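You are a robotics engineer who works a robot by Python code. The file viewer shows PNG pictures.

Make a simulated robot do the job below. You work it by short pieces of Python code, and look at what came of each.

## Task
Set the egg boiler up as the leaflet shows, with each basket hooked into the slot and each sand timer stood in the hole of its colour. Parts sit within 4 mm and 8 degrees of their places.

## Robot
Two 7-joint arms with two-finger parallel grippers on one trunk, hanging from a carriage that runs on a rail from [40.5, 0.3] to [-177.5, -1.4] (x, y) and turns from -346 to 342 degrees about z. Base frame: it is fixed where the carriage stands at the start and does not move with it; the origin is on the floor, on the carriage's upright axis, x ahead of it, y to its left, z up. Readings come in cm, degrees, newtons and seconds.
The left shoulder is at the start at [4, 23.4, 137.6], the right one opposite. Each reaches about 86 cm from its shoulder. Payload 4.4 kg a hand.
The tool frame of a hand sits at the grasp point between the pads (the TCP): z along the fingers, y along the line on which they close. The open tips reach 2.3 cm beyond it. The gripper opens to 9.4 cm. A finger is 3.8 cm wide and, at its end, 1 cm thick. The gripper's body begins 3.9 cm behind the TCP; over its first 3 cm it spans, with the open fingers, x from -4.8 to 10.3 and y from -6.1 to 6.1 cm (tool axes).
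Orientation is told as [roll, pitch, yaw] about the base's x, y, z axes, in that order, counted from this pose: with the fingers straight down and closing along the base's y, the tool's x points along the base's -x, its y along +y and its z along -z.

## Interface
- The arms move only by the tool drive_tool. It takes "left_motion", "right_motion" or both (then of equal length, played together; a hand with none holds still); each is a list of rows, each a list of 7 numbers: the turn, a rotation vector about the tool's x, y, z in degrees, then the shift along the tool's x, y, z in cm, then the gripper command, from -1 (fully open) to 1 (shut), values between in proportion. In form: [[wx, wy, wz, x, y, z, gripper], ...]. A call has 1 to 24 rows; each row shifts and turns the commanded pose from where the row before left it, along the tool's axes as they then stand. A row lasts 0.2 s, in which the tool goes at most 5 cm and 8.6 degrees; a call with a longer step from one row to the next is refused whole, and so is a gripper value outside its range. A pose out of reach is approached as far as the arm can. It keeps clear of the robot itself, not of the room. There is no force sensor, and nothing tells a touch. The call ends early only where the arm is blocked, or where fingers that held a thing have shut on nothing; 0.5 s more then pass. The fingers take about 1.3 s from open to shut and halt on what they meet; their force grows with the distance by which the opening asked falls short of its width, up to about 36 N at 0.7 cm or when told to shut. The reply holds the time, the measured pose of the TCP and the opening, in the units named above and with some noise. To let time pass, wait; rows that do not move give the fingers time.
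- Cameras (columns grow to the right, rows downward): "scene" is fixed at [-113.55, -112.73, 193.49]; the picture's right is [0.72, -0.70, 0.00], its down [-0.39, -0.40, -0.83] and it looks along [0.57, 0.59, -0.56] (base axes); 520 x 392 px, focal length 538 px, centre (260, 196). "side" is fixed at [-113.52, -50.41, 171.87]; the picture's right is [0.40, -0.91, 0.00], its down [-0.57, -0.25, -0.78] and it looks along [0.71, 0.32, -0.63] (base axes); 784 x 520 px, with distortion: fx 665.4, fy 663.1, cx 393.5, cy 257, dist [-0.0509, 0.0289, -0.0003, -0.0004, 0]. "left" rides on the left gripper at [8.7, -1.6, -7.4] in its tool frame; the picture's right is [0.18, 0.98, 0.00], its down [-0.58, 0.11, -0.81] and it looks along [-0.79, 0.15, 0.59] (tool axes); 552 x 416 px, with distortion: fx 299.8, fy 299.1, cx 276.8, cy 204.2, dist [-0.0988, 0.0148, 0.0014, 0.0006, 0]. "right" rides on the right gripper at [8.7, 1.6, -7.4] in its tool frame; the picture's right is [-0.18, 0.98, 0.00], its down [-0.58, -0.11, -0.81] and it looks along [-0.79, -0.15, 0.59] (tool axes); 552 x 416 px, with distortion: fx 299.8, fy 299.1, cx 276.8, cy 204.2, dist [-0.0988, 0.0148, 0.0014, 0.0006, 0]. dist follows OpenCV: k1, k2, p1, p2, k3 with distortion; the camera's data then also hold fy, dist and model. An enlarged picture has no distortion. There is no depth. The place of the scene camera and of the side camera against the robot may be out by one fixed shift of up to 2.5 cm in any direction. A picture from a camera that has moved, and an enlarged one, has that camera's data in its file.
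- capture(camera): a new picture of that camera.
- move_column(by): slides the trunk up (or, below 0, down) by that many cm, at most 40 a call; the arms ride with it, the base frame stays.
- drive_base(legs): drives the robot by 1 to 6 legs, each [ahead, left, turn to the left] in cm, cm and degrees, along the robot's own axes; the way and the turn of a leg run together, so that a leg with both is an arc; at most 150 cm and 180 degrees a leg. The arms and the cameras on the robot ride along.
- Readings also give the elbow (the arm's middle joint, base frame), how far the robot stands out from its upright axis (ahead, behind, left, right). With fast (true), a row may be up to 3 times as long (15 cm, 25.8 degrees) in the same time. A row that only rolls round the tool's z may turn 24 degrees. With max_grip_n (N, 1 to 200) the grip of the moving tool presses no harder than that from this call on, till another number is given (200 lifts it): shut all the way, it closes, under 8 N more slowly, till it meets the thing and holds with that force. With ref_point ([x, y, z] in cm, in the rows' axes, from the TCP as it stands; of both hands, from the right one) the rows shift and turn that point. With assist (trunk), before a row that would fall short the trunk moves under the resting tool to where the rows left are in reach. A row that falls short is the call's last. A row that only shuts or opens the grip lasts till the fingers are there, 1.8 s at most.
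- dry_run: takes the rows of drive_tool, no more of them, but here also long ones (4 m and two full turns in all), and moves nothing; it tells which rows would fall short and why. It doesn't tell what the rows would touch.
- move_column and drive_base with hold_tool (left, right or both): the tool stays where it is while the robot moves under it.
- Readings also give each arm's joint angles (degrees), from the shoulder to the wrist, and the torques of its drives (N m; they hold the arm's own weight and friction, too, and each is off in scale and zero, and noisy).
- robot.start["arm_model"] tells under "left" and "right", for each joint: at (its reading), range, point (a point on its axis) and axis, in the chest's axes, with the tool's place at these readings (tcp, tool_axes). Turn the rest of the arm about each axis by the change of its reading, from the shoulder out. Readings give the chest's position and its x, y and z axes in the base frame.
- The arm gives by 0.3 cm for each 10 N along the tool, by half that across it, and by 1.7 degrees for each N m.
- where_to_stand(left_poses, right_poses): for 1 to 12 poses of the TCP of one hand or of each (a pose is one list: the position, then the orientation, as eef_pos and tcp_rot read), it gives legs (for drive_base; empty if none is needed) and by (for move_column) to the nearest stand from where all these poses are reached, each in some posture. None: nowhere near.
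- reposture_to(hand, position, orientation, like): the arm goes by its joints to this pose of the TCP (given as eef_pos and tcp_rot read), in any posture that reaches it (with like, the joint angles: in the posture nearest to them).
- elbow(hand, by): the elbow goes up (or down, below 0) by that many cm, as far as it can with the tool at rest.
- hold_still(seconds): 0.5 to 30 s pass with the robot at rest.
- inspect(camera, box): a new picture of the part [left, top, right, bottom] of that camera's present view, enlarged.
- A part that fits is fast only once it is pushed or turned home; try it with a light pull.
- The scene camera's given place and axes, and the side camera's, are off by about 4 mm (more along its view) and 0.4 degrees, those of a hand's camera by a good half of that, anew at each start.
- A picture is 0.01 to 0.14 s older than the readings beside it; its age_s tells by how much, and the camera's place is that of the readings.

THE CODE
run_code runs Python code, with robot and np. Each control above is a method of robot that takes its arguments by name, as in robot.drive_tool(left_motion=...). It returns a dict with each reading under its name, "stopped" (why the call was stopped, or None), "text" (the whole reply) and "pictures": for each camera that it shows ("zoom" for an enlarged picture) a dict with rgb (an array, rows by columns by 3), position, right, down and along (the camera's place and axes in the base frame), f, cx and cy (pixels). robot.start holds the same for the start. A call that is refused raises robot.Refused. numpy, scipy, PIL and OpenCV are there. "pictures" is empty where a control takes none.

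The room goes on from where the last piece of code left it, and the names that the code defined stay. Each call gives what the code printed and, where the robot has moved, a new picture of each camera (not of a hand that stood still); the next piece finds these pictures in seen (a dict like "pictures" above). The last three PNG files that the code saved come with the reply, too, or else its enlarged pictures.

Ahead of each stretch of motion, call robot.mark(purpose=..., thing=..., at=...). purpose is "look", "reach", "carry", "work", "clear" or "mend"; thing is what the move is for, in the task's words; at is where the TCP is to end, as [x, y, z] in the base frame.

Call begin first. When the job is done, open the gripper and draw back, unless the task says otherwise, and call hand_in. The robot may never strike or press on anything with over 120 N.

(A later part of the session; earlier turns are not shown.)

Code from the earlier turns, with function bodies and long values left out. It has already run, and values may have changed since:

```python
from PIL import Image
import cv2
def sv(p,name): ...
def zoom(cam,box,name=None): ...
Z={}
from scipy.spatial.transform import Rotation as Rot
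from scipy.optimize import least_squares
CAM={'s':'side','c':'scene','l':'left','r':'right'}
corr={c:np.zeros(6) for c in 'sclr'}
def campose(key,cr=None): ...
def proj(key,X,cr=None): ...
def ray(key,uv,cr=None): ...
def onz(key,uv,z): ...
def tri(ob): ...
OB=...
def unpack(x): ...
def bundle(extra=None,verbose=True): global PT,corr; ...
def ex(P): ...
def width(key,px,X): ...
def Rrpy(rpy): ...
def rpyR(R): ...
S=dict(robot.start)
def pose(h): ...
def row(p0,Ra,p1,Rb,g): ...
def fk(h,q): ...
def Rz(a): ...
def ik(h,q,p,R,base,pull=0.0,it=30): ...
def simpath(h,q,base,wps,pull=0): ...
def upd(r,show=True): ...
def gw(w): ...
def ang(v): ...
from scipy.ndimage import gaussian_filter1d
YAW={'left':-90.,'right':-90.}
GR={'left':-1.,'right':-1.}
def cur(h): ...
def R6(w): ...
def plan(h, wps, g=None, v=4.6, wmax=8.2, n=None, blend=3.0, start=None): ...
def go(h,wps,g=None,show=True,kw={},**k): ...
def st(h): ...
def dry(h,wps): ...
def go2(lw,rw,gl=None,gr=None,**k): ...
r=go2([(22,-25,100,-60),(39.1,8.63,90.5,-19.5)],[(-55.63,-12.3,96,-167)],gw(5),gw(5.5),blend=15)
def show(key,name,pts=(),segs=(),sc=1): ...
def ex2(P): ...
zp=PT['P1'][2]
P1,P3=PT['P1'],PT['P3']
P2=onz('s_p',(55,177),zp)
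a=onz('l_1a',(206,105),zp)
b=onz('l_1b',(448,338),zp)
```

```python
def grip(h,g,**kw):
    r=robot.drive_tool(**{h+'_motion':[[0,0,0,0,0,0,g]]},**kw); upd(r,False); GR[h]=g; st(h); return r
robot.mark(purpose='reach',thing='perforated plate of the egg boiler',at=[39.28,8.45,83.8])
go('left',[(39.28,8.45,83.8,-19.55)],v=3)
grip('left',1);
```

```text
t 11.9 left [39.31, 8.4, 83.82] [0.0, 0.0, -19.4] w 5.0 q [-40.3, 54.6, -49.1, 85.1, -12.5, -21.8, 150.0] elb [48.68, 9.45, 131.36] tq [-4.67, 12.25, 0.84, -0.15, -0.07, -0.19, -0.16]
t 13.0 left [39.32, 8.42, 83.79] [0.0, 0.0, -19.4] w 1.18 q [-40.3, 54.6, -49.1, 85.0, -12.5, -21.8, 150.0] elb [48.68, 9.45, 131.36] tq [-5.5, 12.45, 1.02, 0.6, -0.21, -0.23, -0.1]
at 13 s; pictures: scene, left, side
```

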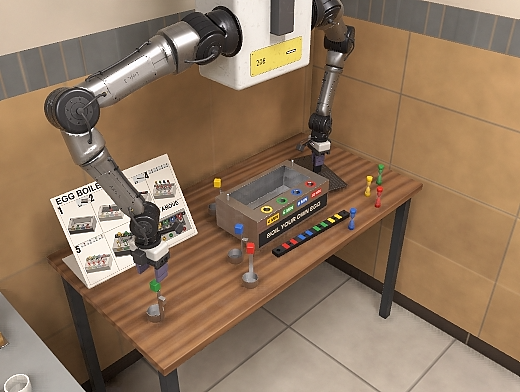

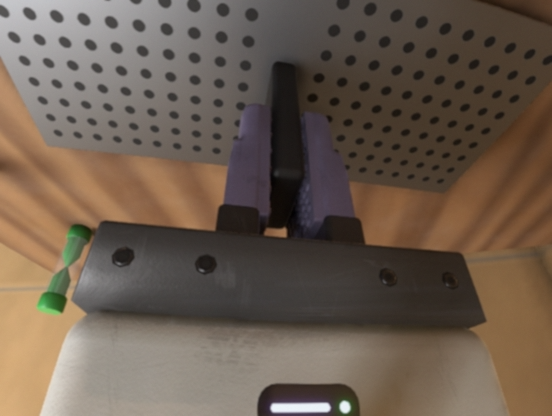

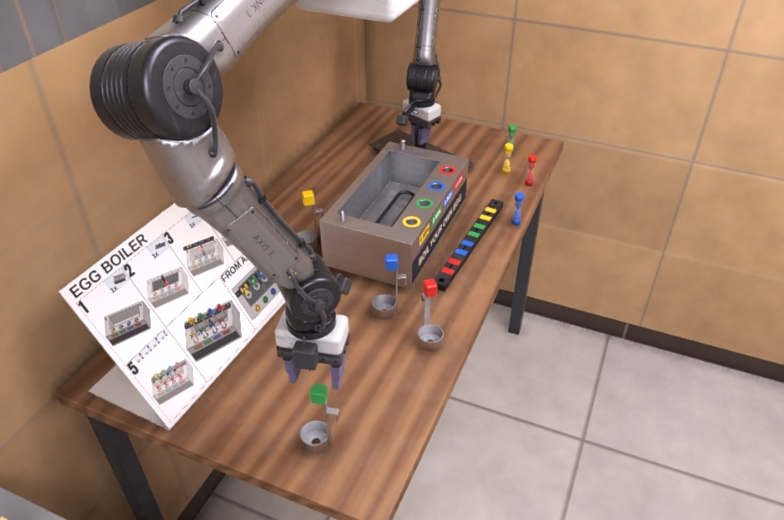

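```python
Z['l_2']=seen['left']; TP={'l_2':pose('left')}
robot.mark(purpose='carry',thing='perforated plate of the egg boiler',at=[4.45,2.0,87.9])
go('left',[(39.3,8.4,89,-19.5),(40,3,101.8,-30),(4.45,2.0,101.8,-89.6),(4.45,2.0,97.8,-89.6)],v=4,wmax=7,blend=3)
Z['s_2a']=zoom('side',[310,130,490,250]);Z['c_2a']=zoom('scene',[210,140,335,230]);
for k,n in(('s_2a','a.png'),('c_2a','b.png')): show(k,n)
```

```text
t 16.6 left [4.51, 1.88, 97.61] [0.0, 0.2, -89.7] w 1.17 q [-24.8, 30.4, -72.1, 120.9, -14.8, -85.2, 75.9] elb [35.8, 9.29, 119.37] tq [-3.99, 2.84, -0.51, 6.88, -0.04, -0.28, -0.06]
at 17 s; pictures: scene, left, side, a.png, b.png
```

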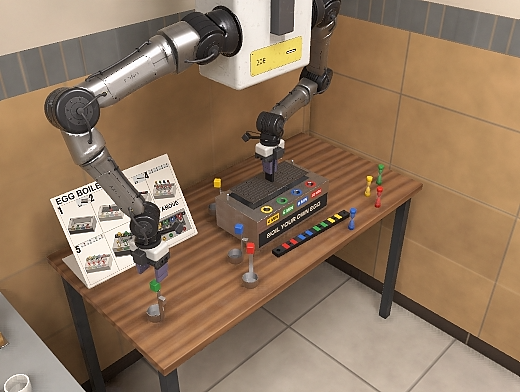

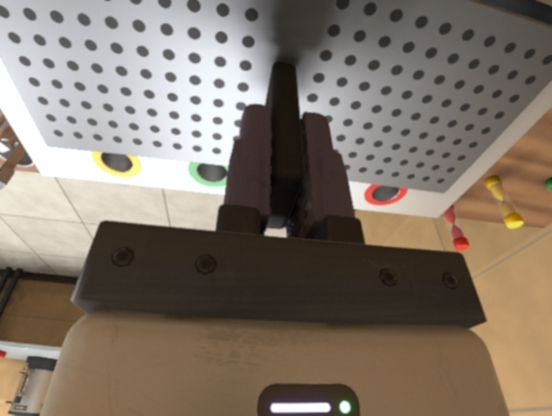

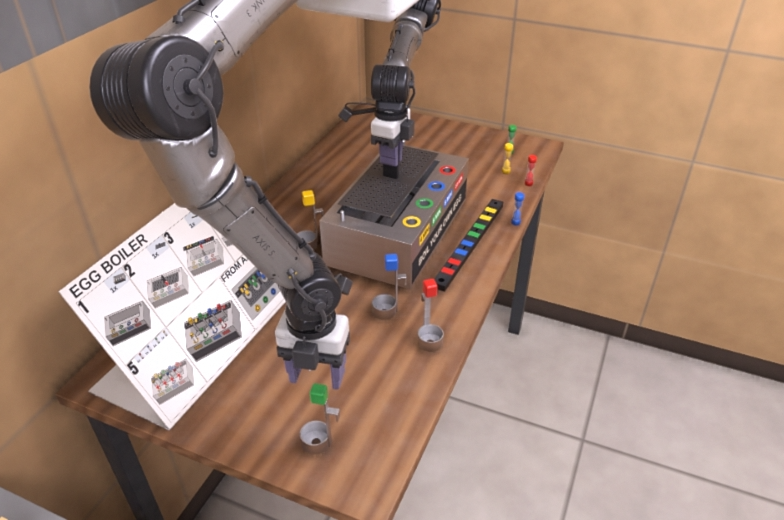

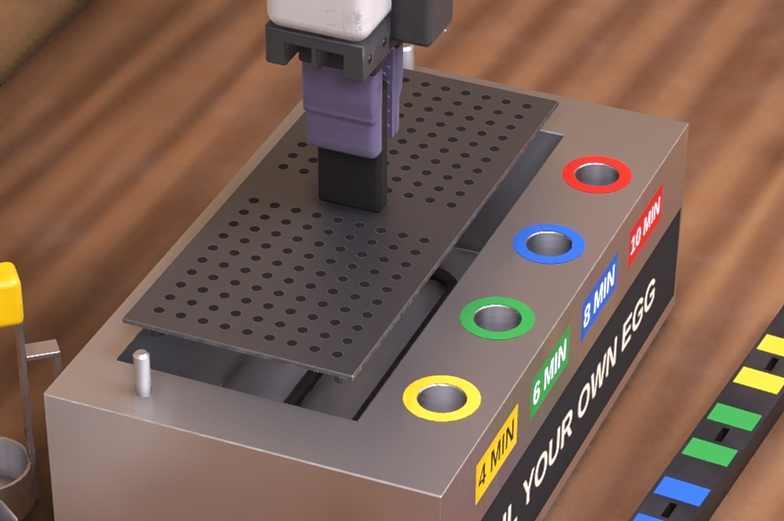

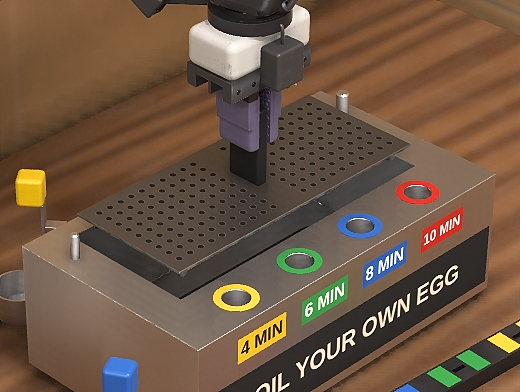

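```python
zpl=77.27+97.61-83.79
for n,a,b in[('bl',(123,319),(77,217)),('fl',(352,375),(179,274)),('fr',(557,101),(409,145))]:
    print(n,tri([('s_2a',*a),('c_2a',*b)]),onz('s_2a',a,zpl),onz('c_2a',b,zpl))
print('br',onz('c_2a',(311,94),zpl))
for n,a,b in[('Ibl',(118,358),(79,235)),('Ifl',(357,420),(183,298)),('Ifr',(563,134),(414,166))]:
    print(n,onz('s_2a',a,89.08),onz('c_2a',b,89.08))
Z['l_3a']=zoom('left',[20,110,240,220]);Z['l_3b']=zoom('left',[340,140,552,270]);TP['l_3a']=pose('left')
for k,n in(('l_3a','a.png'),('l_3b','b.png')): show(k,n,[PT[x] for x in('hy','hg','hr','Bfr','Bfl','ty','tr')])
```

```text
bl [-9.82  8.   91.29] [-9.35  8.27 91.09] [-9.79  8.08 91.09]
fl [-9.76 -4.28 91.43] [-9.17 -4.01 91.09] [-9.55 -4.03 91.09]
fr [18.4  -4.16 91.41] [19.03 -3.93 91.09] [18.72 -3.89 91.09]
br [19.13  8.36 91.09]
Ibl [-9.93  8.37 89.08] [-9.52  8.23 89.08]
Ifl [-9.91 -4.59 89.08] [-9.69 -4.62 89.08]
Ifr [19.07 -4.36 89.08] [18.89 -4.44 89.08]
at 17 s; pictures: a.png, b.png
```

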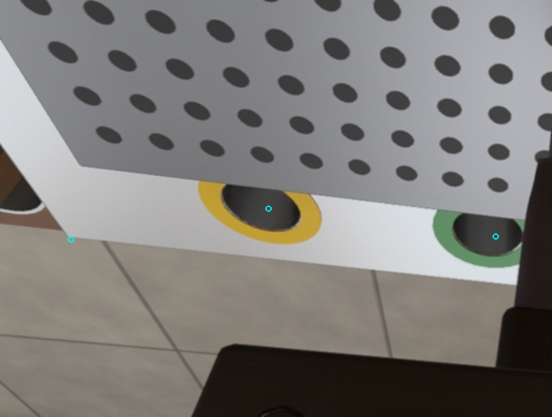

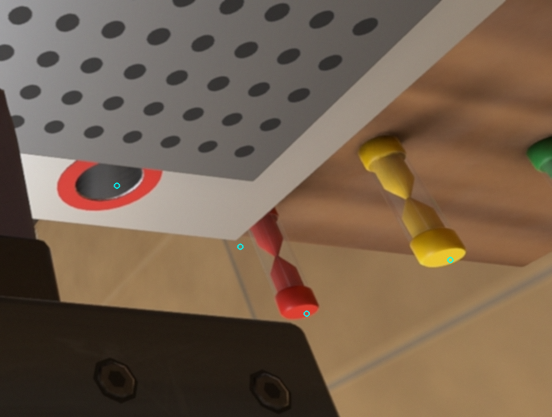

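```python
def vid(key): return (key[0],)+tuple(np.round(Z[key]['position'],2))
def campose(key,cr=None):
    cr=cr or corr
    p=Z[key]; c=key[0]
    if '_R' not in p:
        U,_,Vt=np.linalg.svd(np.array([p['right'],p['down'],p['along']],float).T); p['_R']=U@Vt; p['_v']=vid(key)
    R=p['_R']; e=cr[c]+cr.get(p['_v'],0)
    t=np.array(p['position'],float)+R@e[3:]
    if c in 'sc': t=t+cr['shift']
    return R@Rot.from_rotvec(np.radians(e[:3])).as_matrix(),t
def bundle(extra=None,verbose=True):
    global corr,PT
    names=list(OB); X0=np.array([tri(OB[n]) for n in names])
    byk={}
    for i,n in enumerate(names):
        for k,u,v in OB[n]: byk.setdefault(k,[]).append((i,u,v))
    byk={k:np.array(l) for k,l in byk.items()}
    vs=sorted({vid(k) for k in byk if k[0] in 'lr'}); m=27+6*len(vs)
    x0=np.r_[np.concatenate([corr[c] for c in 'sclr']),corr['shift'],np.zeros(6*len(vs)),X0.ravel()]
    def unp(x):
        cr=unpack(x)
        for i,v in enumerate(vs): cr[v]=x[27+6*i:33+6*i]
        return cr
    def res(x):
        cr=unp(x); X=x[m:].reshape(-1,3); out=[]
        for k,l in byk.items():
            sig=.8 if k[0] in 'sc' else np.hypot(.8,Z[k]['f']*0.001)
            out.append(((proj(k,X[l[:,0].astype(int)],cr)-l[:,1:])/sig).ravel())
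        for c in 'sc': out.append(cr[c]/np.array([.3,.3,.3,.3,.3,.6]))
        for c in 'lr': out.append(cr[c]/np.array([.2,.2,.2,.2,.2,.35]))
        for v in vs: out.append(cr[v]/np.array([.1,.1,.1,.05,.05,.05]))
        out.append(cr['shift']/1.3)
        if extra: out.append(extra(dict(zip(names,X))))
        return np.concatenate(out)
    s=least_squares(res,x0,loss='soft_l1',f_scale=2.5)
    corr=unp(s.x); PT=dict(zip(names,s.x[m:].reshape(-1,3)))
    C=np.linalg.inv(s.jac.T@s.jac); sd=np.sqrt(np.diag(C))[m:].reshape(-1,3)
    print('cost',s.cost)
    for k,v in corr.items(): print(k if isinstance(k,str) else (k[0],np.array(k[1:])),v)
    for i,n in enumerate(names):
        if verbose is True or n in verbose: print(n,PT[n],sd[i],[ (k,np.round(proj(k,PT[n])-[u,v],1).tolist()) for k,u,v in OB[n] if np.abs(proj(k,PT[n])-[u,v]).max()>1.2])
OB['hy'].append(('l_3a',261,207));OB['hg'].append(('l_3a',488,234));OB['hr'].append(('l_3b',109,180));OB['Bfr'].append(('l_3b',235,240));OB['ty'].append(('l_3b',441,254));OB['tr'].append(('l_3b',299,310))
OB['p_fl']=[('s_2a',352,375),('c_2a',179,274),('l_3a',81,166)]
OB['p_fr']=[('s_2a',557,101),('c_2a',409,145),('l_3b',254,181)]
OB['p_bl']=[('s_2a',123,319),('c_2a',77,217)]
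bundle(ex2)
print(onz('s_2a',(118,358),PT['Ifl'][2]))
```

```text
cost 46.409051154642675
s [-0.2   0.08  0.09 -0.2   0.2   0.3 ]
c [ 0.55  0.14  0.38  0.26 -0.19 -0.27]
l [-0.31 -0.05  0.13 -0.08 -0.06 -0.22]
r [-0.12  0.15 -0.23  0.17 -0.02 -0.13]
shift [ 1.5   0.37 -0.13]
('l', array([  2.63,  10.61, 105.06])) [-0.04  0.09  0.09  0.02  0.01 -0.01]
('l', array([30.42, 10.19, 97.99])) [ 0.05 -0.02 -0.03 -0.01 -0.02 -0.04]
('l', array([ 36.08,  -1.61, 117.95])) [-0.07 -0.08 -0.02 -0.01  0.    0.05]
('r', array([-46.59, -11.89, 103.37])) [-0.01 -0.   -0.02  0.    0.    0.01]
('r', array([ 17.56, -39.01, 114.86])) [-0.02  0.04 -0.03  0.01 -0.   -0.01]
P1 [49.79 19.91 77.27] [0.12 0.11 0.2 ] [('l_p', [-1.4, 0.1])]
P3 [40.32 -6.74 77.26] [0.09 0.09 0.2 ] []
tg [ 51.95 -13.54  84.29] [0.1 0.1 0.2] [('r_t', [1.2, 1.3])]
ty [ 41.42 -15.53  84.29] [0.1 0.1 0.2] []
tr [ 38.06 -22.75  84.3 ] [0.09 0.1  0.2 ] []
tb [ 19.73 -24.34  84.29] [0.11 0.09 0.2 ] []
Bfr [ 23.01 -10.22  89.01] [0.08 0.08 0.19] []
Bbr [22.77 10.62 89.02] [0.1  0.09 0.19] []
Bbl [-14.11  10.28  89.03] [0.1  0.1  0.19] []
Bfl [-13.88 -10.59  89.02] [0.1  0.08 0.19] []
Ibr [18.86  8.67 89.03] [0.09 0.09 0.19] []
Ifr [18.93 -4.35 89.03] [0.09 0.08 0.19] []
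Ifl [-10.01  -4.53  89.03] [0.09 0.08 0.19] []
Ibr_bot [18.87  8.66 80.03] [0.1  0.09 0.2 ] []
hr [15.84 -7.41 89.02] [0.07 0.07 0.19] []
hb [ 8.35 -7.48 89.03] [0.09 0.07 0.19] []
hg [ 0.84 -7.56 89.03] [0.08 0.07 0.19] []
hy [-6.66 -7.62 89.03] [0.09 0.07 0.19] []
pinR [20.9   6.24 91.38] [0.18 0.12 0.22] []
pinL [-12.04   5.96  91.29] [0.15 0.12 0.22] [('c_y', [0.2, -1.3])]
railY [ 23.69 -17.9   77.57] [0.15 0.1  0.22] []
railR [ -9.16 -15.73  77.57] [0.13 0.09 0.22] []
Bfl_bot [-13.86 -10.59  76.81] [0.1  0.08 0.21] []
g_hook [-54.08 -14.82  85.55] [0.13 0.11 0.21] []
g_cube [-55.23 -12.01  89.2 ] [0.14 0.11 0.2 ] []
b_cube [-20.91  -9.24  89.24] [0.11 0.09 0.2 ] []
r_cube [-24.91 -18.87  89.23] [0.11 0.08 0.2 ] []
y_cube [-7.83 16.53 89.24] [0.12 0.12 0.2 ] []
g_cup [-55.57 -10.53  78.7 ] [0.16 0.13 0.24] []
b_cup [-21.96  -8.06  79.03] [0.15 0.11 0.24] [('c_br', [0.3, -1.4])]
r_cup [-26.07 -19.86  78.73] [0.14 0.1  0.23] []
g_hook2 [-55.22 -15.05  85.57] [0.14 0.11 0.21] []
g_hook3 [-54.44 -13.09  85.55] [0.13 0.11 0.21] []
p_fl [-9.69 -4.2  91.36] [0.09 0.08 0.19] [('c_2a', [0.8, -1.8])]
p_fr [18.53 -3.98 91.31] [0.08 0.08 0.19] []
p_bl [-9.88  8.05 91.33] [0.2  0.15 0.25] [('c_2a', [0.2, -2.3])]
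[-10.01   8.4   89.03]
at 17 s; pictures: none, as the robot has not moved
```

```python
def rel(h,ds,**k):
    c=cur(h); return go(h,[c+np.r_[d,np.zeros(6-len(d))] for d in ds],**k)
rel('left',[(0.04,0,-2.5),(0.04,0,-9.95)],v=1.6);
```

```text
t 18.7 left [4.34, 2.0, 87.69] [0.0, 0.1, -89.6] w 1.17 q [-21.8, 26.4, -70.8, 101.2, -13.2, -70.0, 77.7] elb [33.73, 7.78, 117.8] tq [-3.91, 2.17, -0.64, 5.97, -0.03, -0.33, -0.21]
at 19 s; pictures: scene, left, side
```

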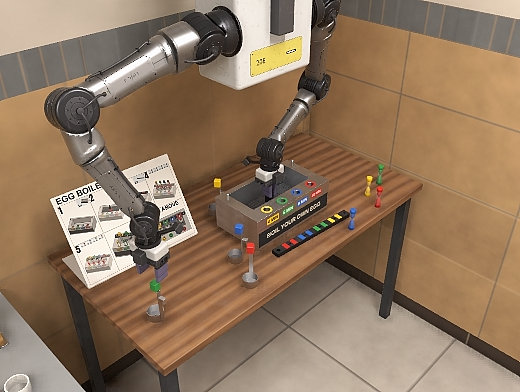

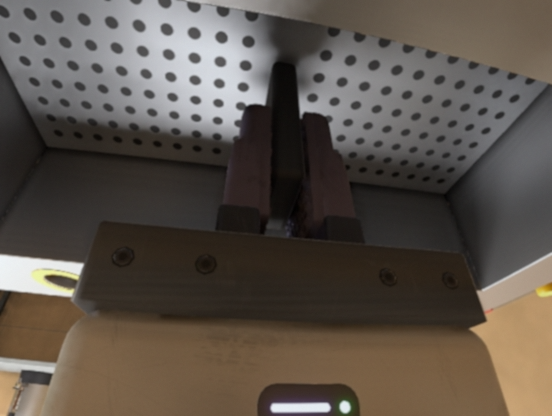

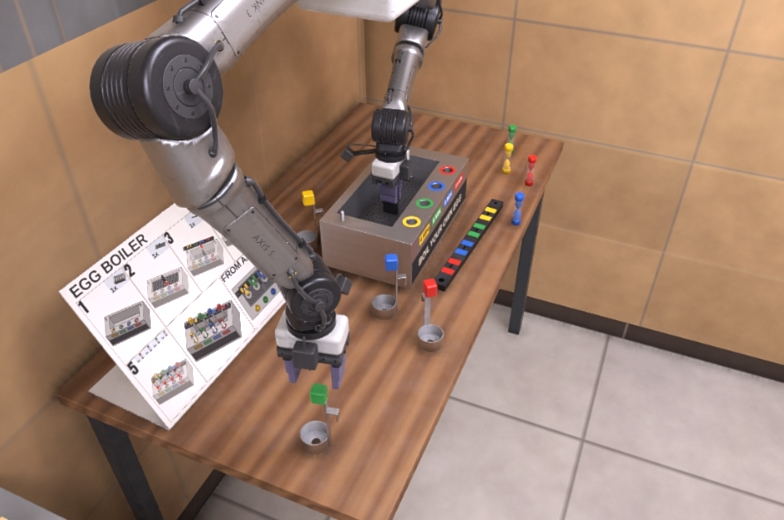

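```python
Z['l_4']=zoom('left',[0,0,552,260],'a.png')
robot.mark(purpose='clear',thing='perforated plate of the egg boiler',at=[4.4,2.0,96])
grip('left',gw(5.6))
Z['l_5']=zoom('left',[0,0,552,260],'b.png')
```

```text
t 20.2 left [4.32, 2.01, 87.69] [0.0, 0.1, -89.6] w 5.55 q [-21.9, 26.4, -70.8, 101.2, -13.2, -70.0, 77.6] elb [33.73, 7.78, 117.8] tq [-3.88, 2.34, -0.31, 5.18, -0.07, -0.25, -0.09]
at 20 s; pictures: scene, left, side, a.png, b.png
```

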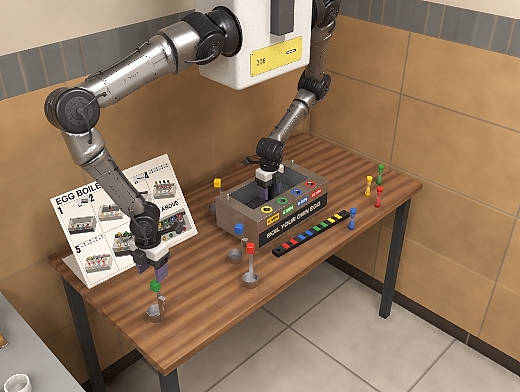

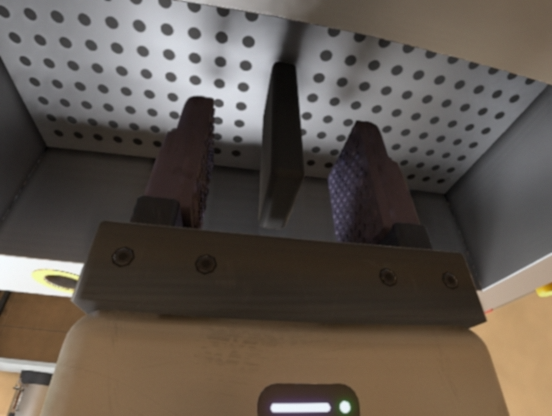

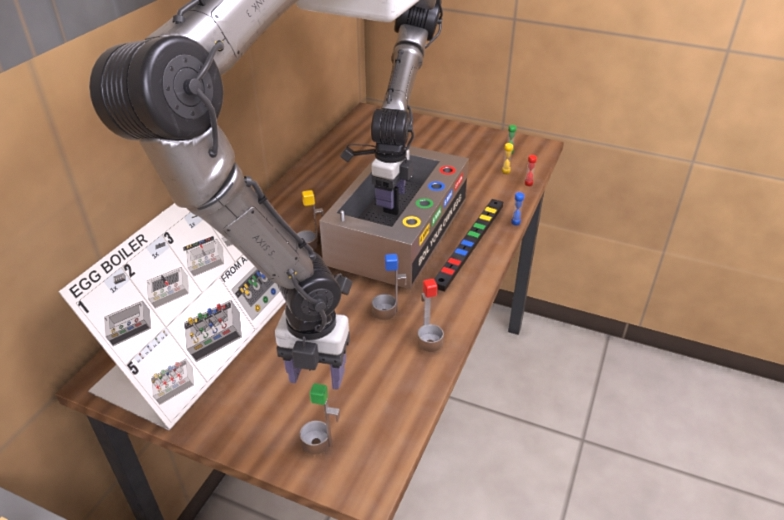

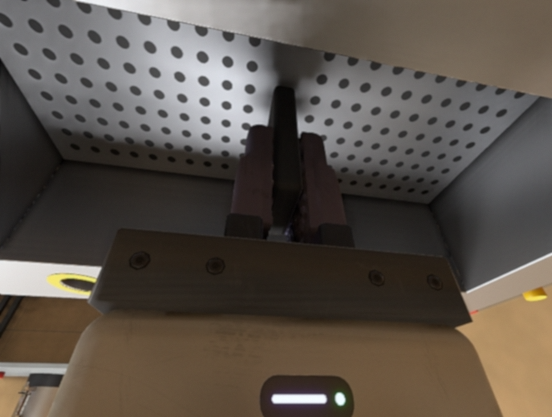

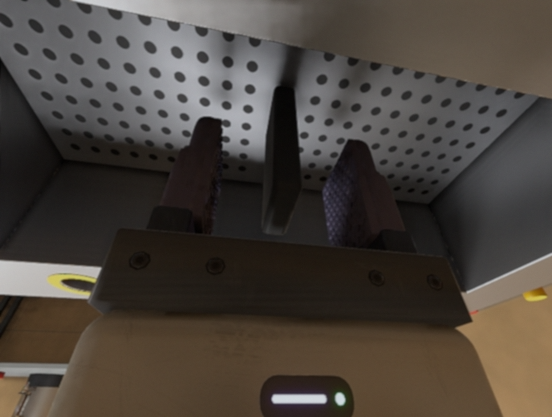

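```python
robot.mark(purpose='reach',thing='slotted rail',at=[7.27,-16.85,78.55])
W=[(4.35,2,94.5,-89.6),(7.27,-16.85,95,-12),(7.27,-16.85,91,-3.8),(7.27,-16.85,86,-3.8)]
print(dry('left',W+[(7.27,-16.85,78.5,-3.8),(7.27,-16.85,96.5,-3.8),(4.4,6.1,96.5,-179.5),(4.4,6.1,91.5,-179.5)]))
go('left',W,v=4)
Z['l_6']=zoom('left',[120,0,420,230]);TP['l_6']=pose('left')
rc=(PT['railY']+PT['railR'])/2; ru=(PT['railY']-PT['railR']);ru/=np.linalg.norm(ru)
show('l_6','a.png',[PT['railY']]+[rc+ru*s for s in(-3.75,3.75,11.25)],sc=2)
```

```text
every row is in reach
t 23.7 left [7.47, -16.88, 85.87] [0.1, 0.1, -3.9] w 5.55 q [-21.9, 11.4, -33.3, 96.3, -3.0, -72.0, 122.0] elb [25.43, 7.33, 115.2] tq [0.95, 1.39, 1.51, 5.87, -0.18, -0.26, -0.21]
at 24 s; pictures: scene, left, side, a.png
```

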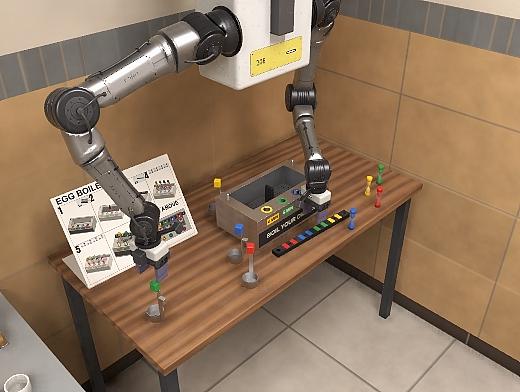

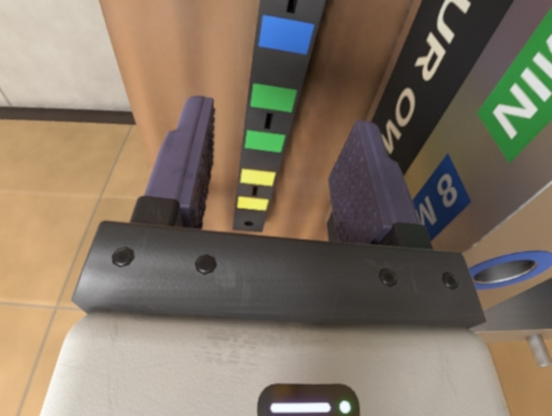

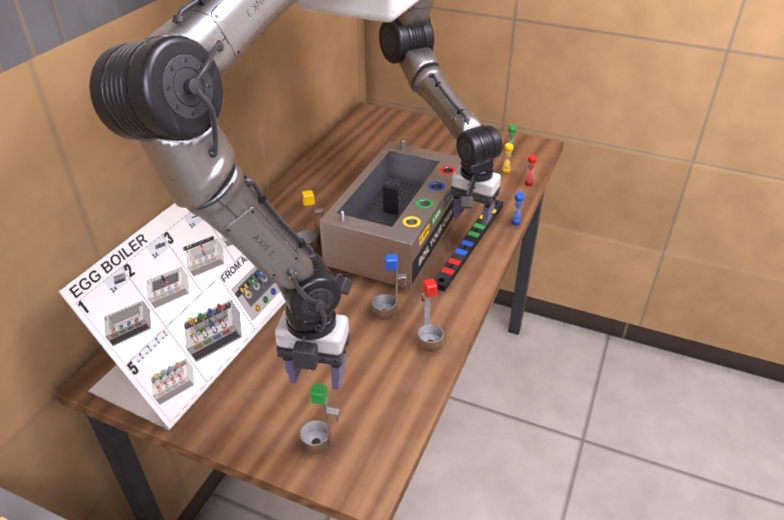

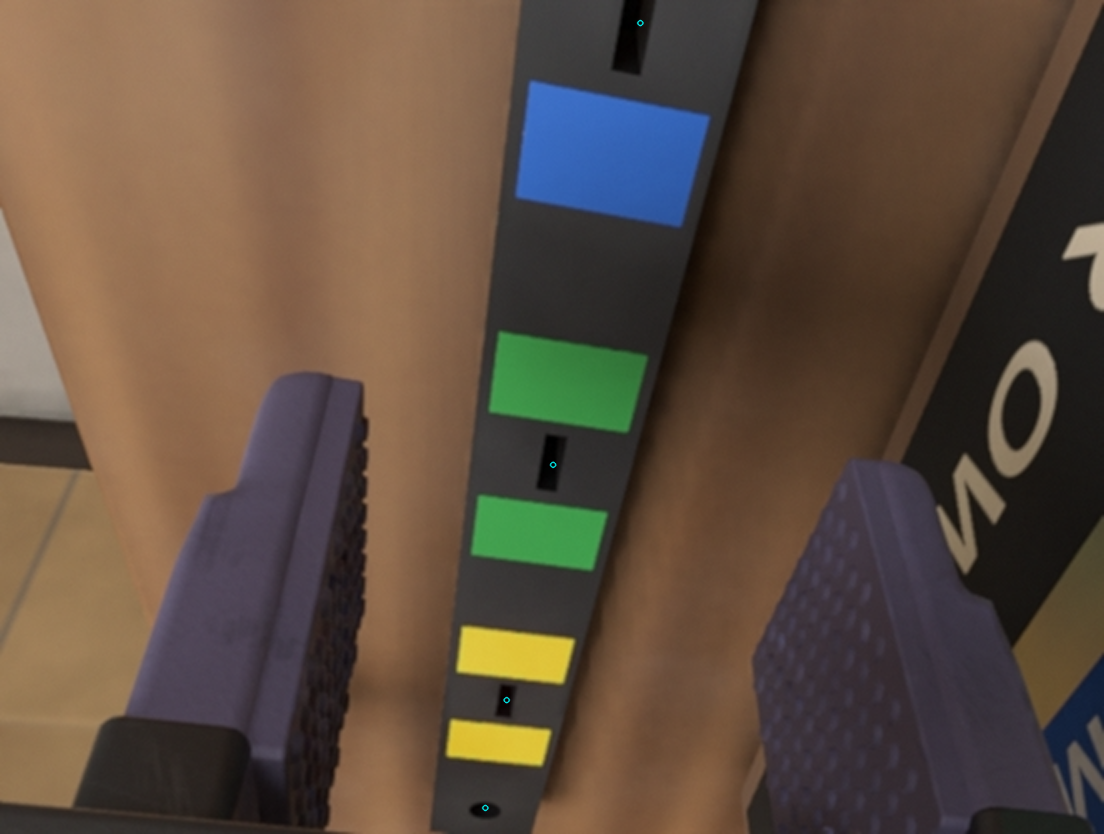

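```python
Z['s_3a']=zoom('side',[310,130,490,250],'a.png')
Z['s_pl']=zoom('side',[320,200,368,232]);Z['s_pr']=zoom('side',[380,130,428,162]);Z['c_pl']=zoom('scene',[212,186,244,210]);Z['c_pr']=zoom('scene',[276,152,308,176])
Image.fromarray(np.hstack([Z['s_pl']['rgb'],Z['s_pr']['rgb']])).save('b.png');Image.fromarray(np.hstack([Z['c_pl']['rgb'],Z['c_pr']['rgb']])).save('c.png')
```

```text
at 24 s; pictures: a.png, b.png, c.png
```

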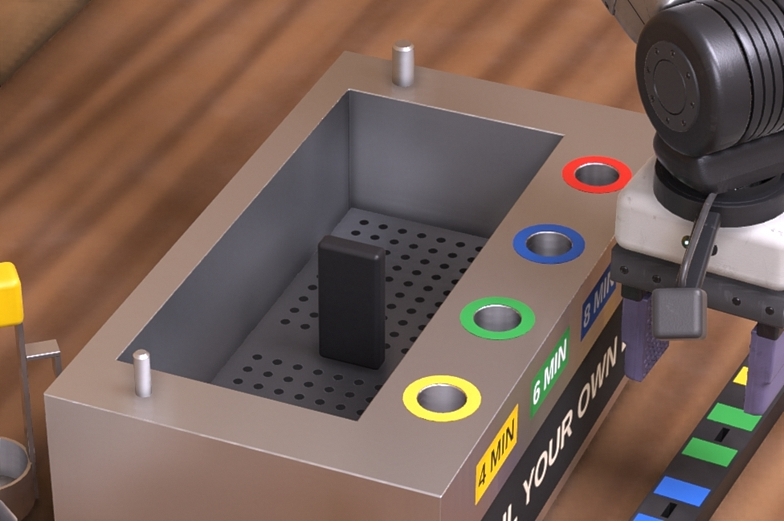

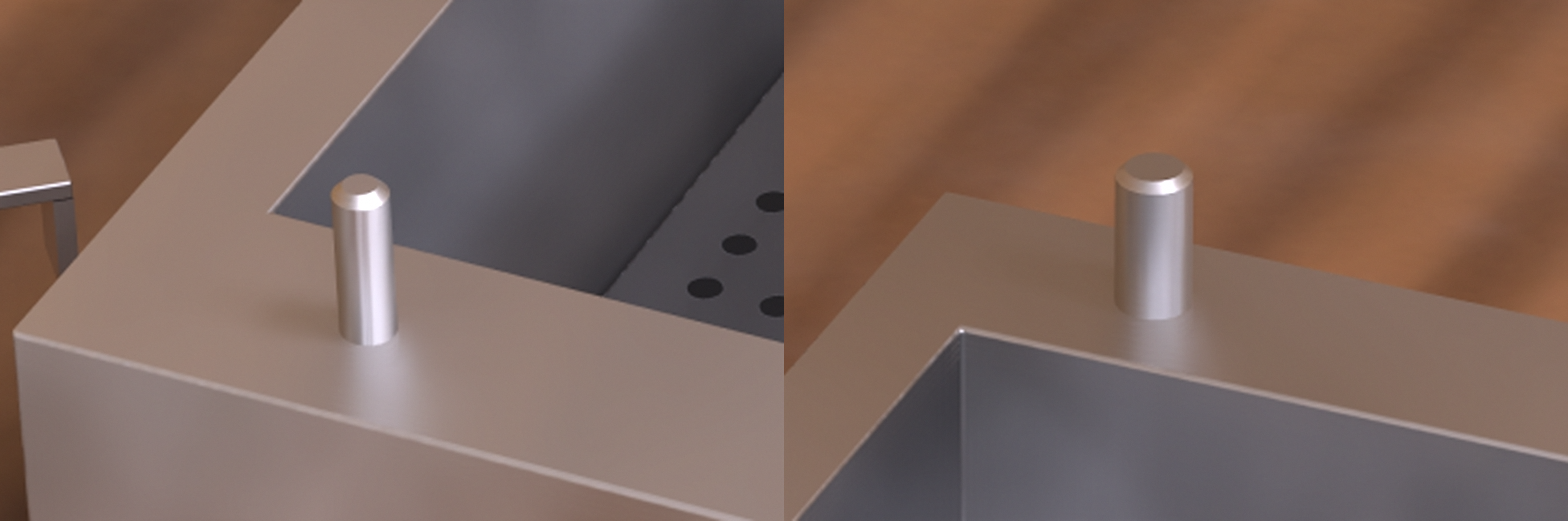

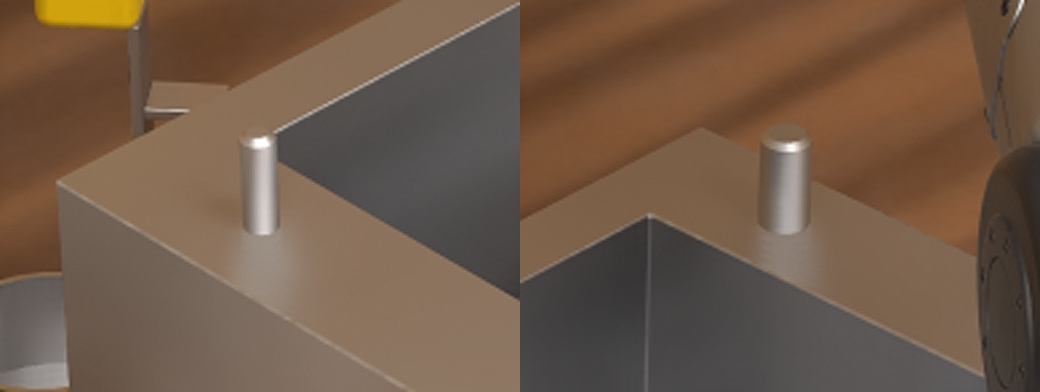

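```python
print('plate move',onz('s_2a',(382,211),91.33),onz('s_3a',(381,368),81.38))
pinobs={'L':[('s_pl',360,184),('c_pl',258,135)],'R':[('s_pr',1154-784,167),('c_pr',785.5-520,133.5)]}
for n,o in pinobs.items(): print(n,tri(o),[onz(k,(u,v),91.42) for k,u,v in o])
print('feet',onz('s_pl',(369,329),89.03),onz('c_pl',(261,225),89.03),onz('s_pr',(1153.5-784,300),89.03),onz('c_pr',(784-520,221),89.03))
rel('left',[(0,0,-7.4)],v=2.5)
grip('left',1);
```

```text
plate move [ 4.38  0.35 91.33] [ 4.34  0.35 81.38]
L [-12.07   5.93  91.4 ] [array([-12.06,   5.94,  91.42]), array([-12.12,   5.88,  91.42])]
R [20.85  6.2  91.45] [array([20.89,  6.22, 91.42]), array([20.89,  6.23, 91.42])]
feet [-12.1    5.9   89.03] [-12.08   5.95  89.03] [20.88  6.2  89.03] [20.89  6.19 89.03]
t 25.1 left [7.34, -16.79, 78.61] [0.1, 0.1, -4.0] w 5.55 q [-17.0, 8.3, -33.7, 77.9, -3.1, -59.3, 122.2] elb [22.94, 4.32, 114.17] tq [1.23, 0.15, 1.07, 4.62, -0.18, -0.13, -0.17]
t 26.2 left [7.34, -16.76, 78.58] [0.0, 0.1, -4.0] w 3.05 q [-17.1, 8.3, -33.7, 77.9, -3.2, -59.2, 122.2] elb [22.94, 4.32, 114.17] tq [1.42, 0.6, 1.02, 5.07, -0.2, -0.04, -0.06]
at 26 s; pictures: scene, left, side
```

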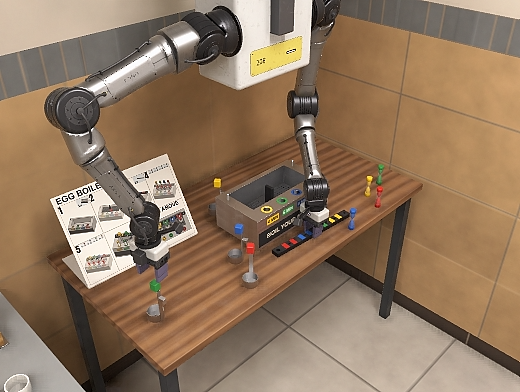

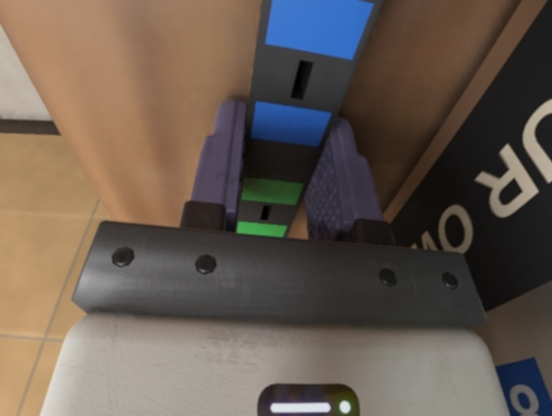

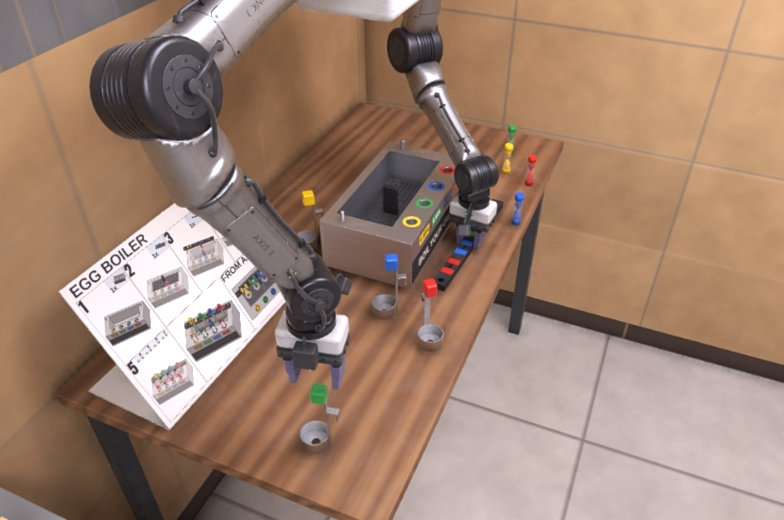

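```python
st('right')
CMD={'left':np.array([7.40,-16.86,78.6,-3.9,0.03,0.05]),'right':np.array([-55.64,-12.29,96.02,-167.05,0,0])}
HIST={'left':[],'right':[]}
def meas(h):
    p=np.array(S[h+'_eef_pos'],float); e=np.array(S[h+'_tcp_rot'],float); e[2]+=360*np.round((CMD[h][3]-e[2])/360)
    return np.r_[p,e[2],e[0],e[1]]
def cur(h): return CMD[h].copy()
def st(h):
    d=meas(h)-CMD[h]; HIST[h].append(d)
    print('t',S['time'],h,'cmd',CMD[h],'read-cmd',d,'w',S[h+'_width'],'q',S[h+'_joint angles'],'elb',S[h+'_elbow'],'tq',S[h+'_joint torques'],'chest z',S['chest position'][2])
def go(h,wps,g=None,kw={},**k):
    rows,P=plan(h,wps,g,**k); n=len(rows)
    for i in range(0,n,24):
        r=robot.drive_tool(**{h+'_motion':rows[i:i+24]},**kw); upd(r,False)
        CMD[h]=P[min(i+24,n)].copy(); GR[h]=rows[-1][6]
        if r['stopped'] or 'short' in r['text']:
            print(r['text']); st(h); raise RuntimeError('stopped')
    st(h); return r
def go2(lw,rw,gl=None,gr=None,**k):
    n=max(len(plan('left',lw,gl,**k)[0]),len(plan('right',rw,gr,**k)[0]))
    a,Pa=plan('left',lw,gl,n=n,**k); b,Pb=plan('right',rw,gr,n=n,**k)
    for i in range(0,n,24):
        r=robot.drive_tool(left_motion=a[i:i+24],right_motion=b[i:i+24]); upd(r,False)
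        CMD['left']=Pa[min(i+24,n)].copy();CMD['right']=Pb[min(i+24,n)].copy();GR['left']=a[-1][6];GR['right']=b[-1][6]
        if r['stopped'] or 'short' in r['text']: print(r['text']); raise RuntimeError('stopped')
    st('left');st('right'); return r
Z['l_7']=seen['left']
robot.mark(purpose='carry',thing='slotted rail',at=[4.27,6.06,91.66])
go('left',[(7.4,-17.0,95.5,-3.9)],v=4)
W=[(6.5,-10,97,-55),(4.27,6.06,97,-179.5)]
print(len(plan('left',W)[0]))
go('left',W)
go('left',[(4.27,6.06,94.5,-179.5)],v=1.5)
Z['s_4a']=zoom('side',[310,130,490,250],'a.png');Z['c_4a']=zoom('scene',[210,140,335,230],'b.png');
```

```text
t 26.2 right [-55.64, -12.25, 96.07] [-0.2, -0.2, -167.1] w 5.53 q [-21.9, 81.0, -51.3, 103.9, 37.5, -27.9, 126.7] elb [-64.08, -2.29, 142.35] tq [3.21, 14.22, 1.8, 1.73, 0.3, -0.01, -0.02]
t 27.8 left cmd [  7.4 -17.   95.5  -3.9   0.    0. ] read-cmd [-0.04  0.    0.06 -0.1   0.1   0.1 ] w 3.05 q [-25.1, 13.5, -33.4, 115.8, -3.2, -87.8, 121.9] elb [26.5, 9.1, 116.07] tq [1.34, 1.17, 0.94, 6.56, -0.06, -0.21, -0.08] chest z 150.54
23
t 32.9 left cmd [   4.27    6.06   97.   -179.5     0.      0.  ] read-cmd [-0.03 -0.02  0.04  0.1  -0.1   0.  ] w 3.05 q [-2.8, 30.5, -104.5, 118.2, -9.8, -89.0, 13.6] elb [35.85, -1.86, 116.63] tq [-1.3, 3.09, -0.19, 6.52, -0.11, -0.32, -0.02] chest z 150.54
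t 33.8 left cmd [   4.27    6.06   94.5  -179.5     0.      0.  ] read-cmd [-0.06 -0.04 -0.01  0.2   0.    0.  ] w 3.05 q [-2.8, 29.9, -103.9, 113.4, -9.5, -84.8, 13.9] elb [35.49, -1.84, 116.71] tq [-1.66, 2.59, 0.58, 6.83, -0.12, -0.13, -0.1] chest z 150.54
at 34 s; pictures: scene, left, side, a.png, b.png
```

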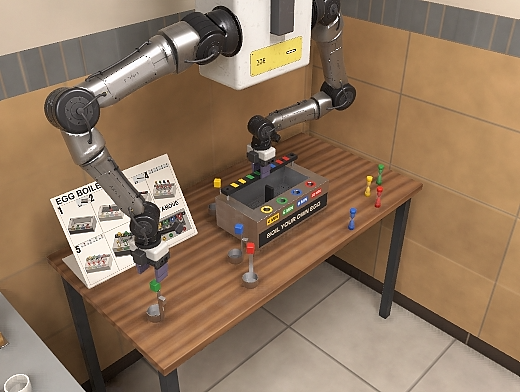

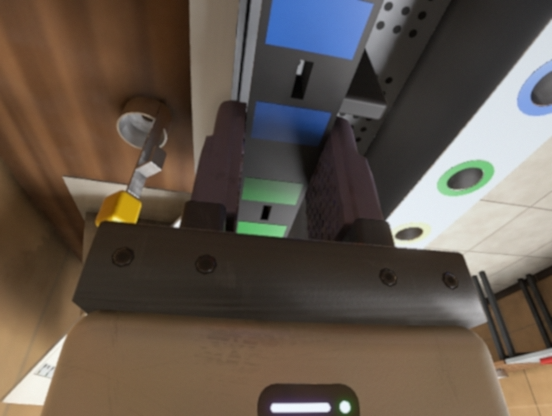

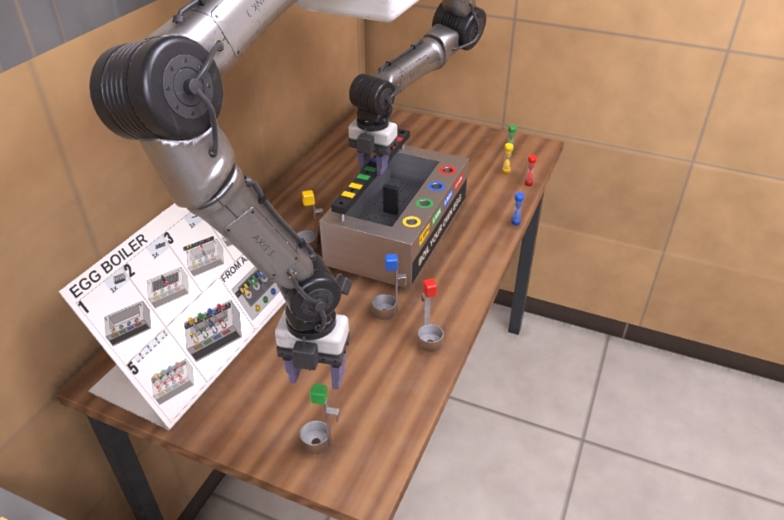

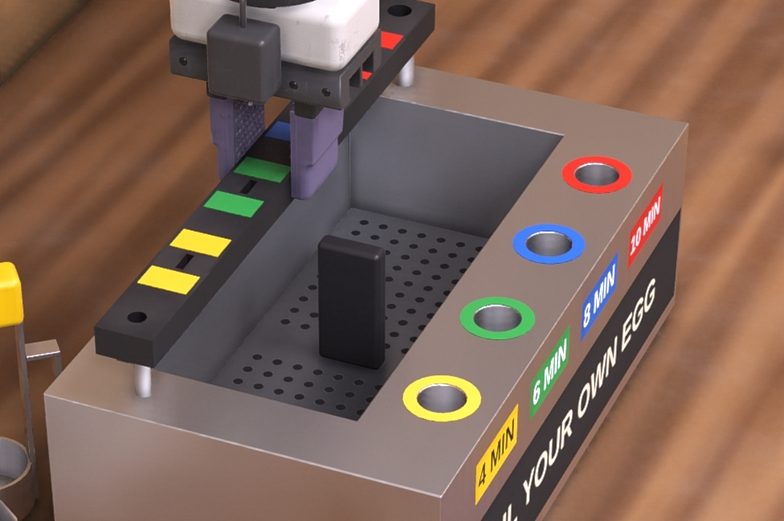

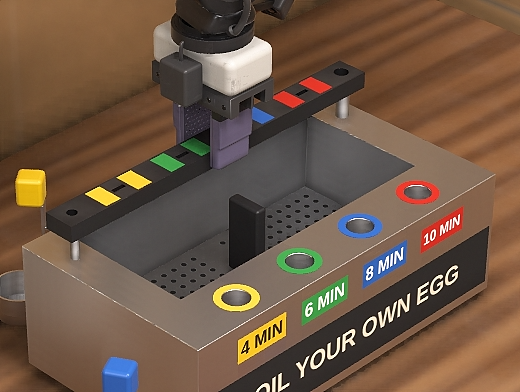

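```python
def zat(key,X,half):
    c=key[0]; u,v=proj(c+'0',np.array(X,float)); asp={'s':784/520,'c':520/392}[c]
    Z[key]=zoom(CAM[c],[float(u-half*asp),float(v-half),float(u+half*asp),float(v+half)])
pL=np.array([-12.08,5.92,91.42]);pR=np.array([20.88,6.2,91.42])
def railpics(t):
    zat('s_L'+t,pL+[0,0,1],15);zat('s_R'+t,pR+[0,0,1],13);zat('c_L'+t,pL+[0,0,1],10);zat('c_R'+t,pR+[0,0,1],9)
    Image.fromarray(np.hstack([Z['s_L'+t]['rgb'],Z['s_R'+t]['rgb']])).save('a.png');Image.fromarray(np.hstack([Z['c_L'+t]['rgb'],Z['c_R'+t]['rgb']])).save('b.png')
railpics('1')
def darkblob(key,X,rad):
    g=Z[key]['rgb'].astype(float).mean(2); g=cv2.GaussianBlur(g,(0,0),1.2)
    u,v=proj(key,X); a=np.linspace(0,2*np.pi,72,endpoint=False); c=np.array(X,float)
    from scipy.ndimage import map_coordinates
    for it in range(3):
        E=[]
        for t in a:
            rs=np.linspace(.4*rad,1.7*rad,80); P=c+np.c_[rs*np.cos(t),rs*np.sin(t),0*rs]; uv=proj(key,P)
            pr=map_coordinates(g,[uv[:,1]-.5,uv[:,0]-.5],order=1); d=gaussian_filter1d(pr,2,order=1); E.append(P[np.argmax(d)])
        E=np.array(E); s=least_squares(lambda x:np.linalg.norm(E[:,:2]-x[:2],axis=1)-x[2],[c[0],c[1],rad],loss='cauchy',f_scale=.02); c[:2]=s.x[:2]
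    return proj(key,c),c,s.x[2]
for n,p,rad in(('L',pL,.5),('R',pR,.7)):
    o=[]
    for c in 'sc':
        uv,X,r_=darkblob(c+'_'+n+'1',[p[0],p[1],93.5],rad); o.append((c+'_'+n+'1',*uv)); print(n,c,uv,X-p,r_)
    print(n,tri(o)-p)
```

```text
L s [381.69 195.  ] [-0.07  0.07  2.08] 0.4718352421583153
L c [253.01 152.54] [-0.06  0.1   2.08] 0.4742794470076008
L [-0.11  0.05  2.12]
R s [377.7  198.17] [-0.07  0.21  2.08] 0.6913221559918358
R c [253.22 154.52] [-0.06  0.21  2.08] 0.690752781594263
R [-0.06  0.21  2.08]
at 34 s; pictures: a.png, b.png
```

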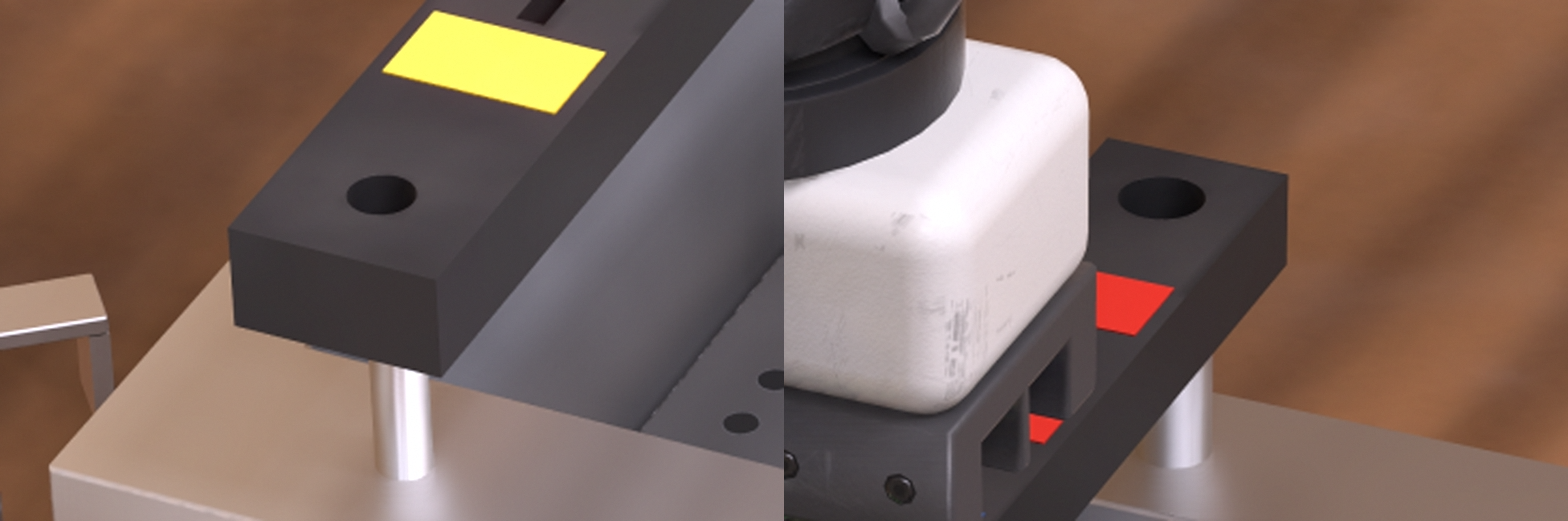

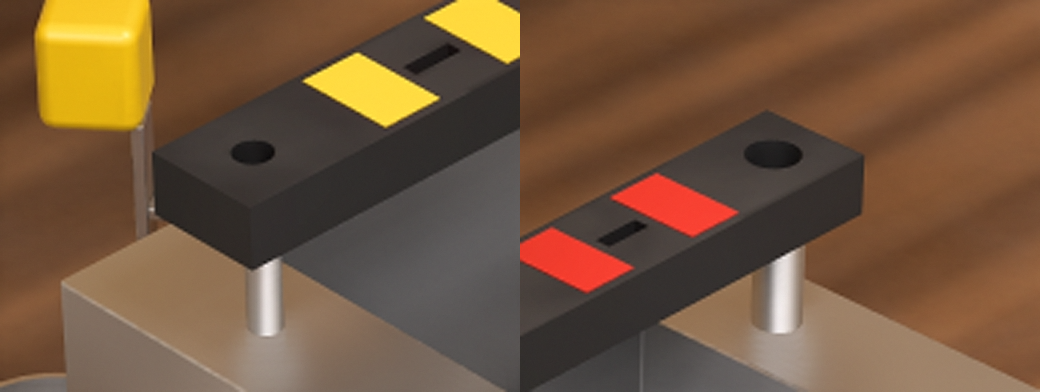

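```python
def railoff(t,z):
    railpics(t); out=[]
    for n,p,rad in(('L',pL,.5),('R',pR,.7)):
        o=[]
        for c in 'sc':
            uv,X,r_=darkblob(c+'_'+n+t,[p[0],p[1],z],rad); o.append((c+'_'+n+t,*uv)); print(n,c,X-p)
        out.append(tri(o)-p)
    print(out); return np.array(out)
rel('left',[(0.07,-0.14,-0.33,-0.24)],v=.6)
o=railoff('2',93.18)
if np.abs(o[:,:2]).max()<0.09:
    rel('left',[(0,0,-2.55)],v=.6)
    railpics('3')
```

```text
t 34.6 left cmd [   4.34    5.92   94.17 -179.74    0.      0.  ] read-cmd [ 0.07  0.11 -0.08 -0.16 -0.2  -0.1 ] w 3.05 q [-2.5, 29.9, -103.9, 112.8, -9.3, -84.2, 13.5] elb [35.49, -1.85, 116.8] tq [-1.55, 3.17, 0.4, 6.68, -0.03, -0.15, -0.04] chest z 150.53
L s [0.04 0.06 1.76]
L c [0.03 0.09 1.76]
R s [ 0.02 -0.08  1.76]
R c [ 0.02 -0.09  1.76]
[array([-0.03,  0.02,  1.82]), array([ 0.04, -0.08,  1.75])]
t 36.2 left cmd [   4.34    5.92   91.62 -179.74    0.      0.  ] read-cmd [ 0.04  0.11  0.   -0.16 -0.1  -0.1 ] w 3.05 q [-2.6, 29.1, -103.3, 107.9, -9.0, -80.1, 13.7] elb [34.73, -1.49, 116.13] tq [-1.21, 3.13, 0.47, 6.46, 0.02, -0.34, -0.24] chest z 150.54
at 36 s; pictures: scene, left, side, a.png, b.png
```

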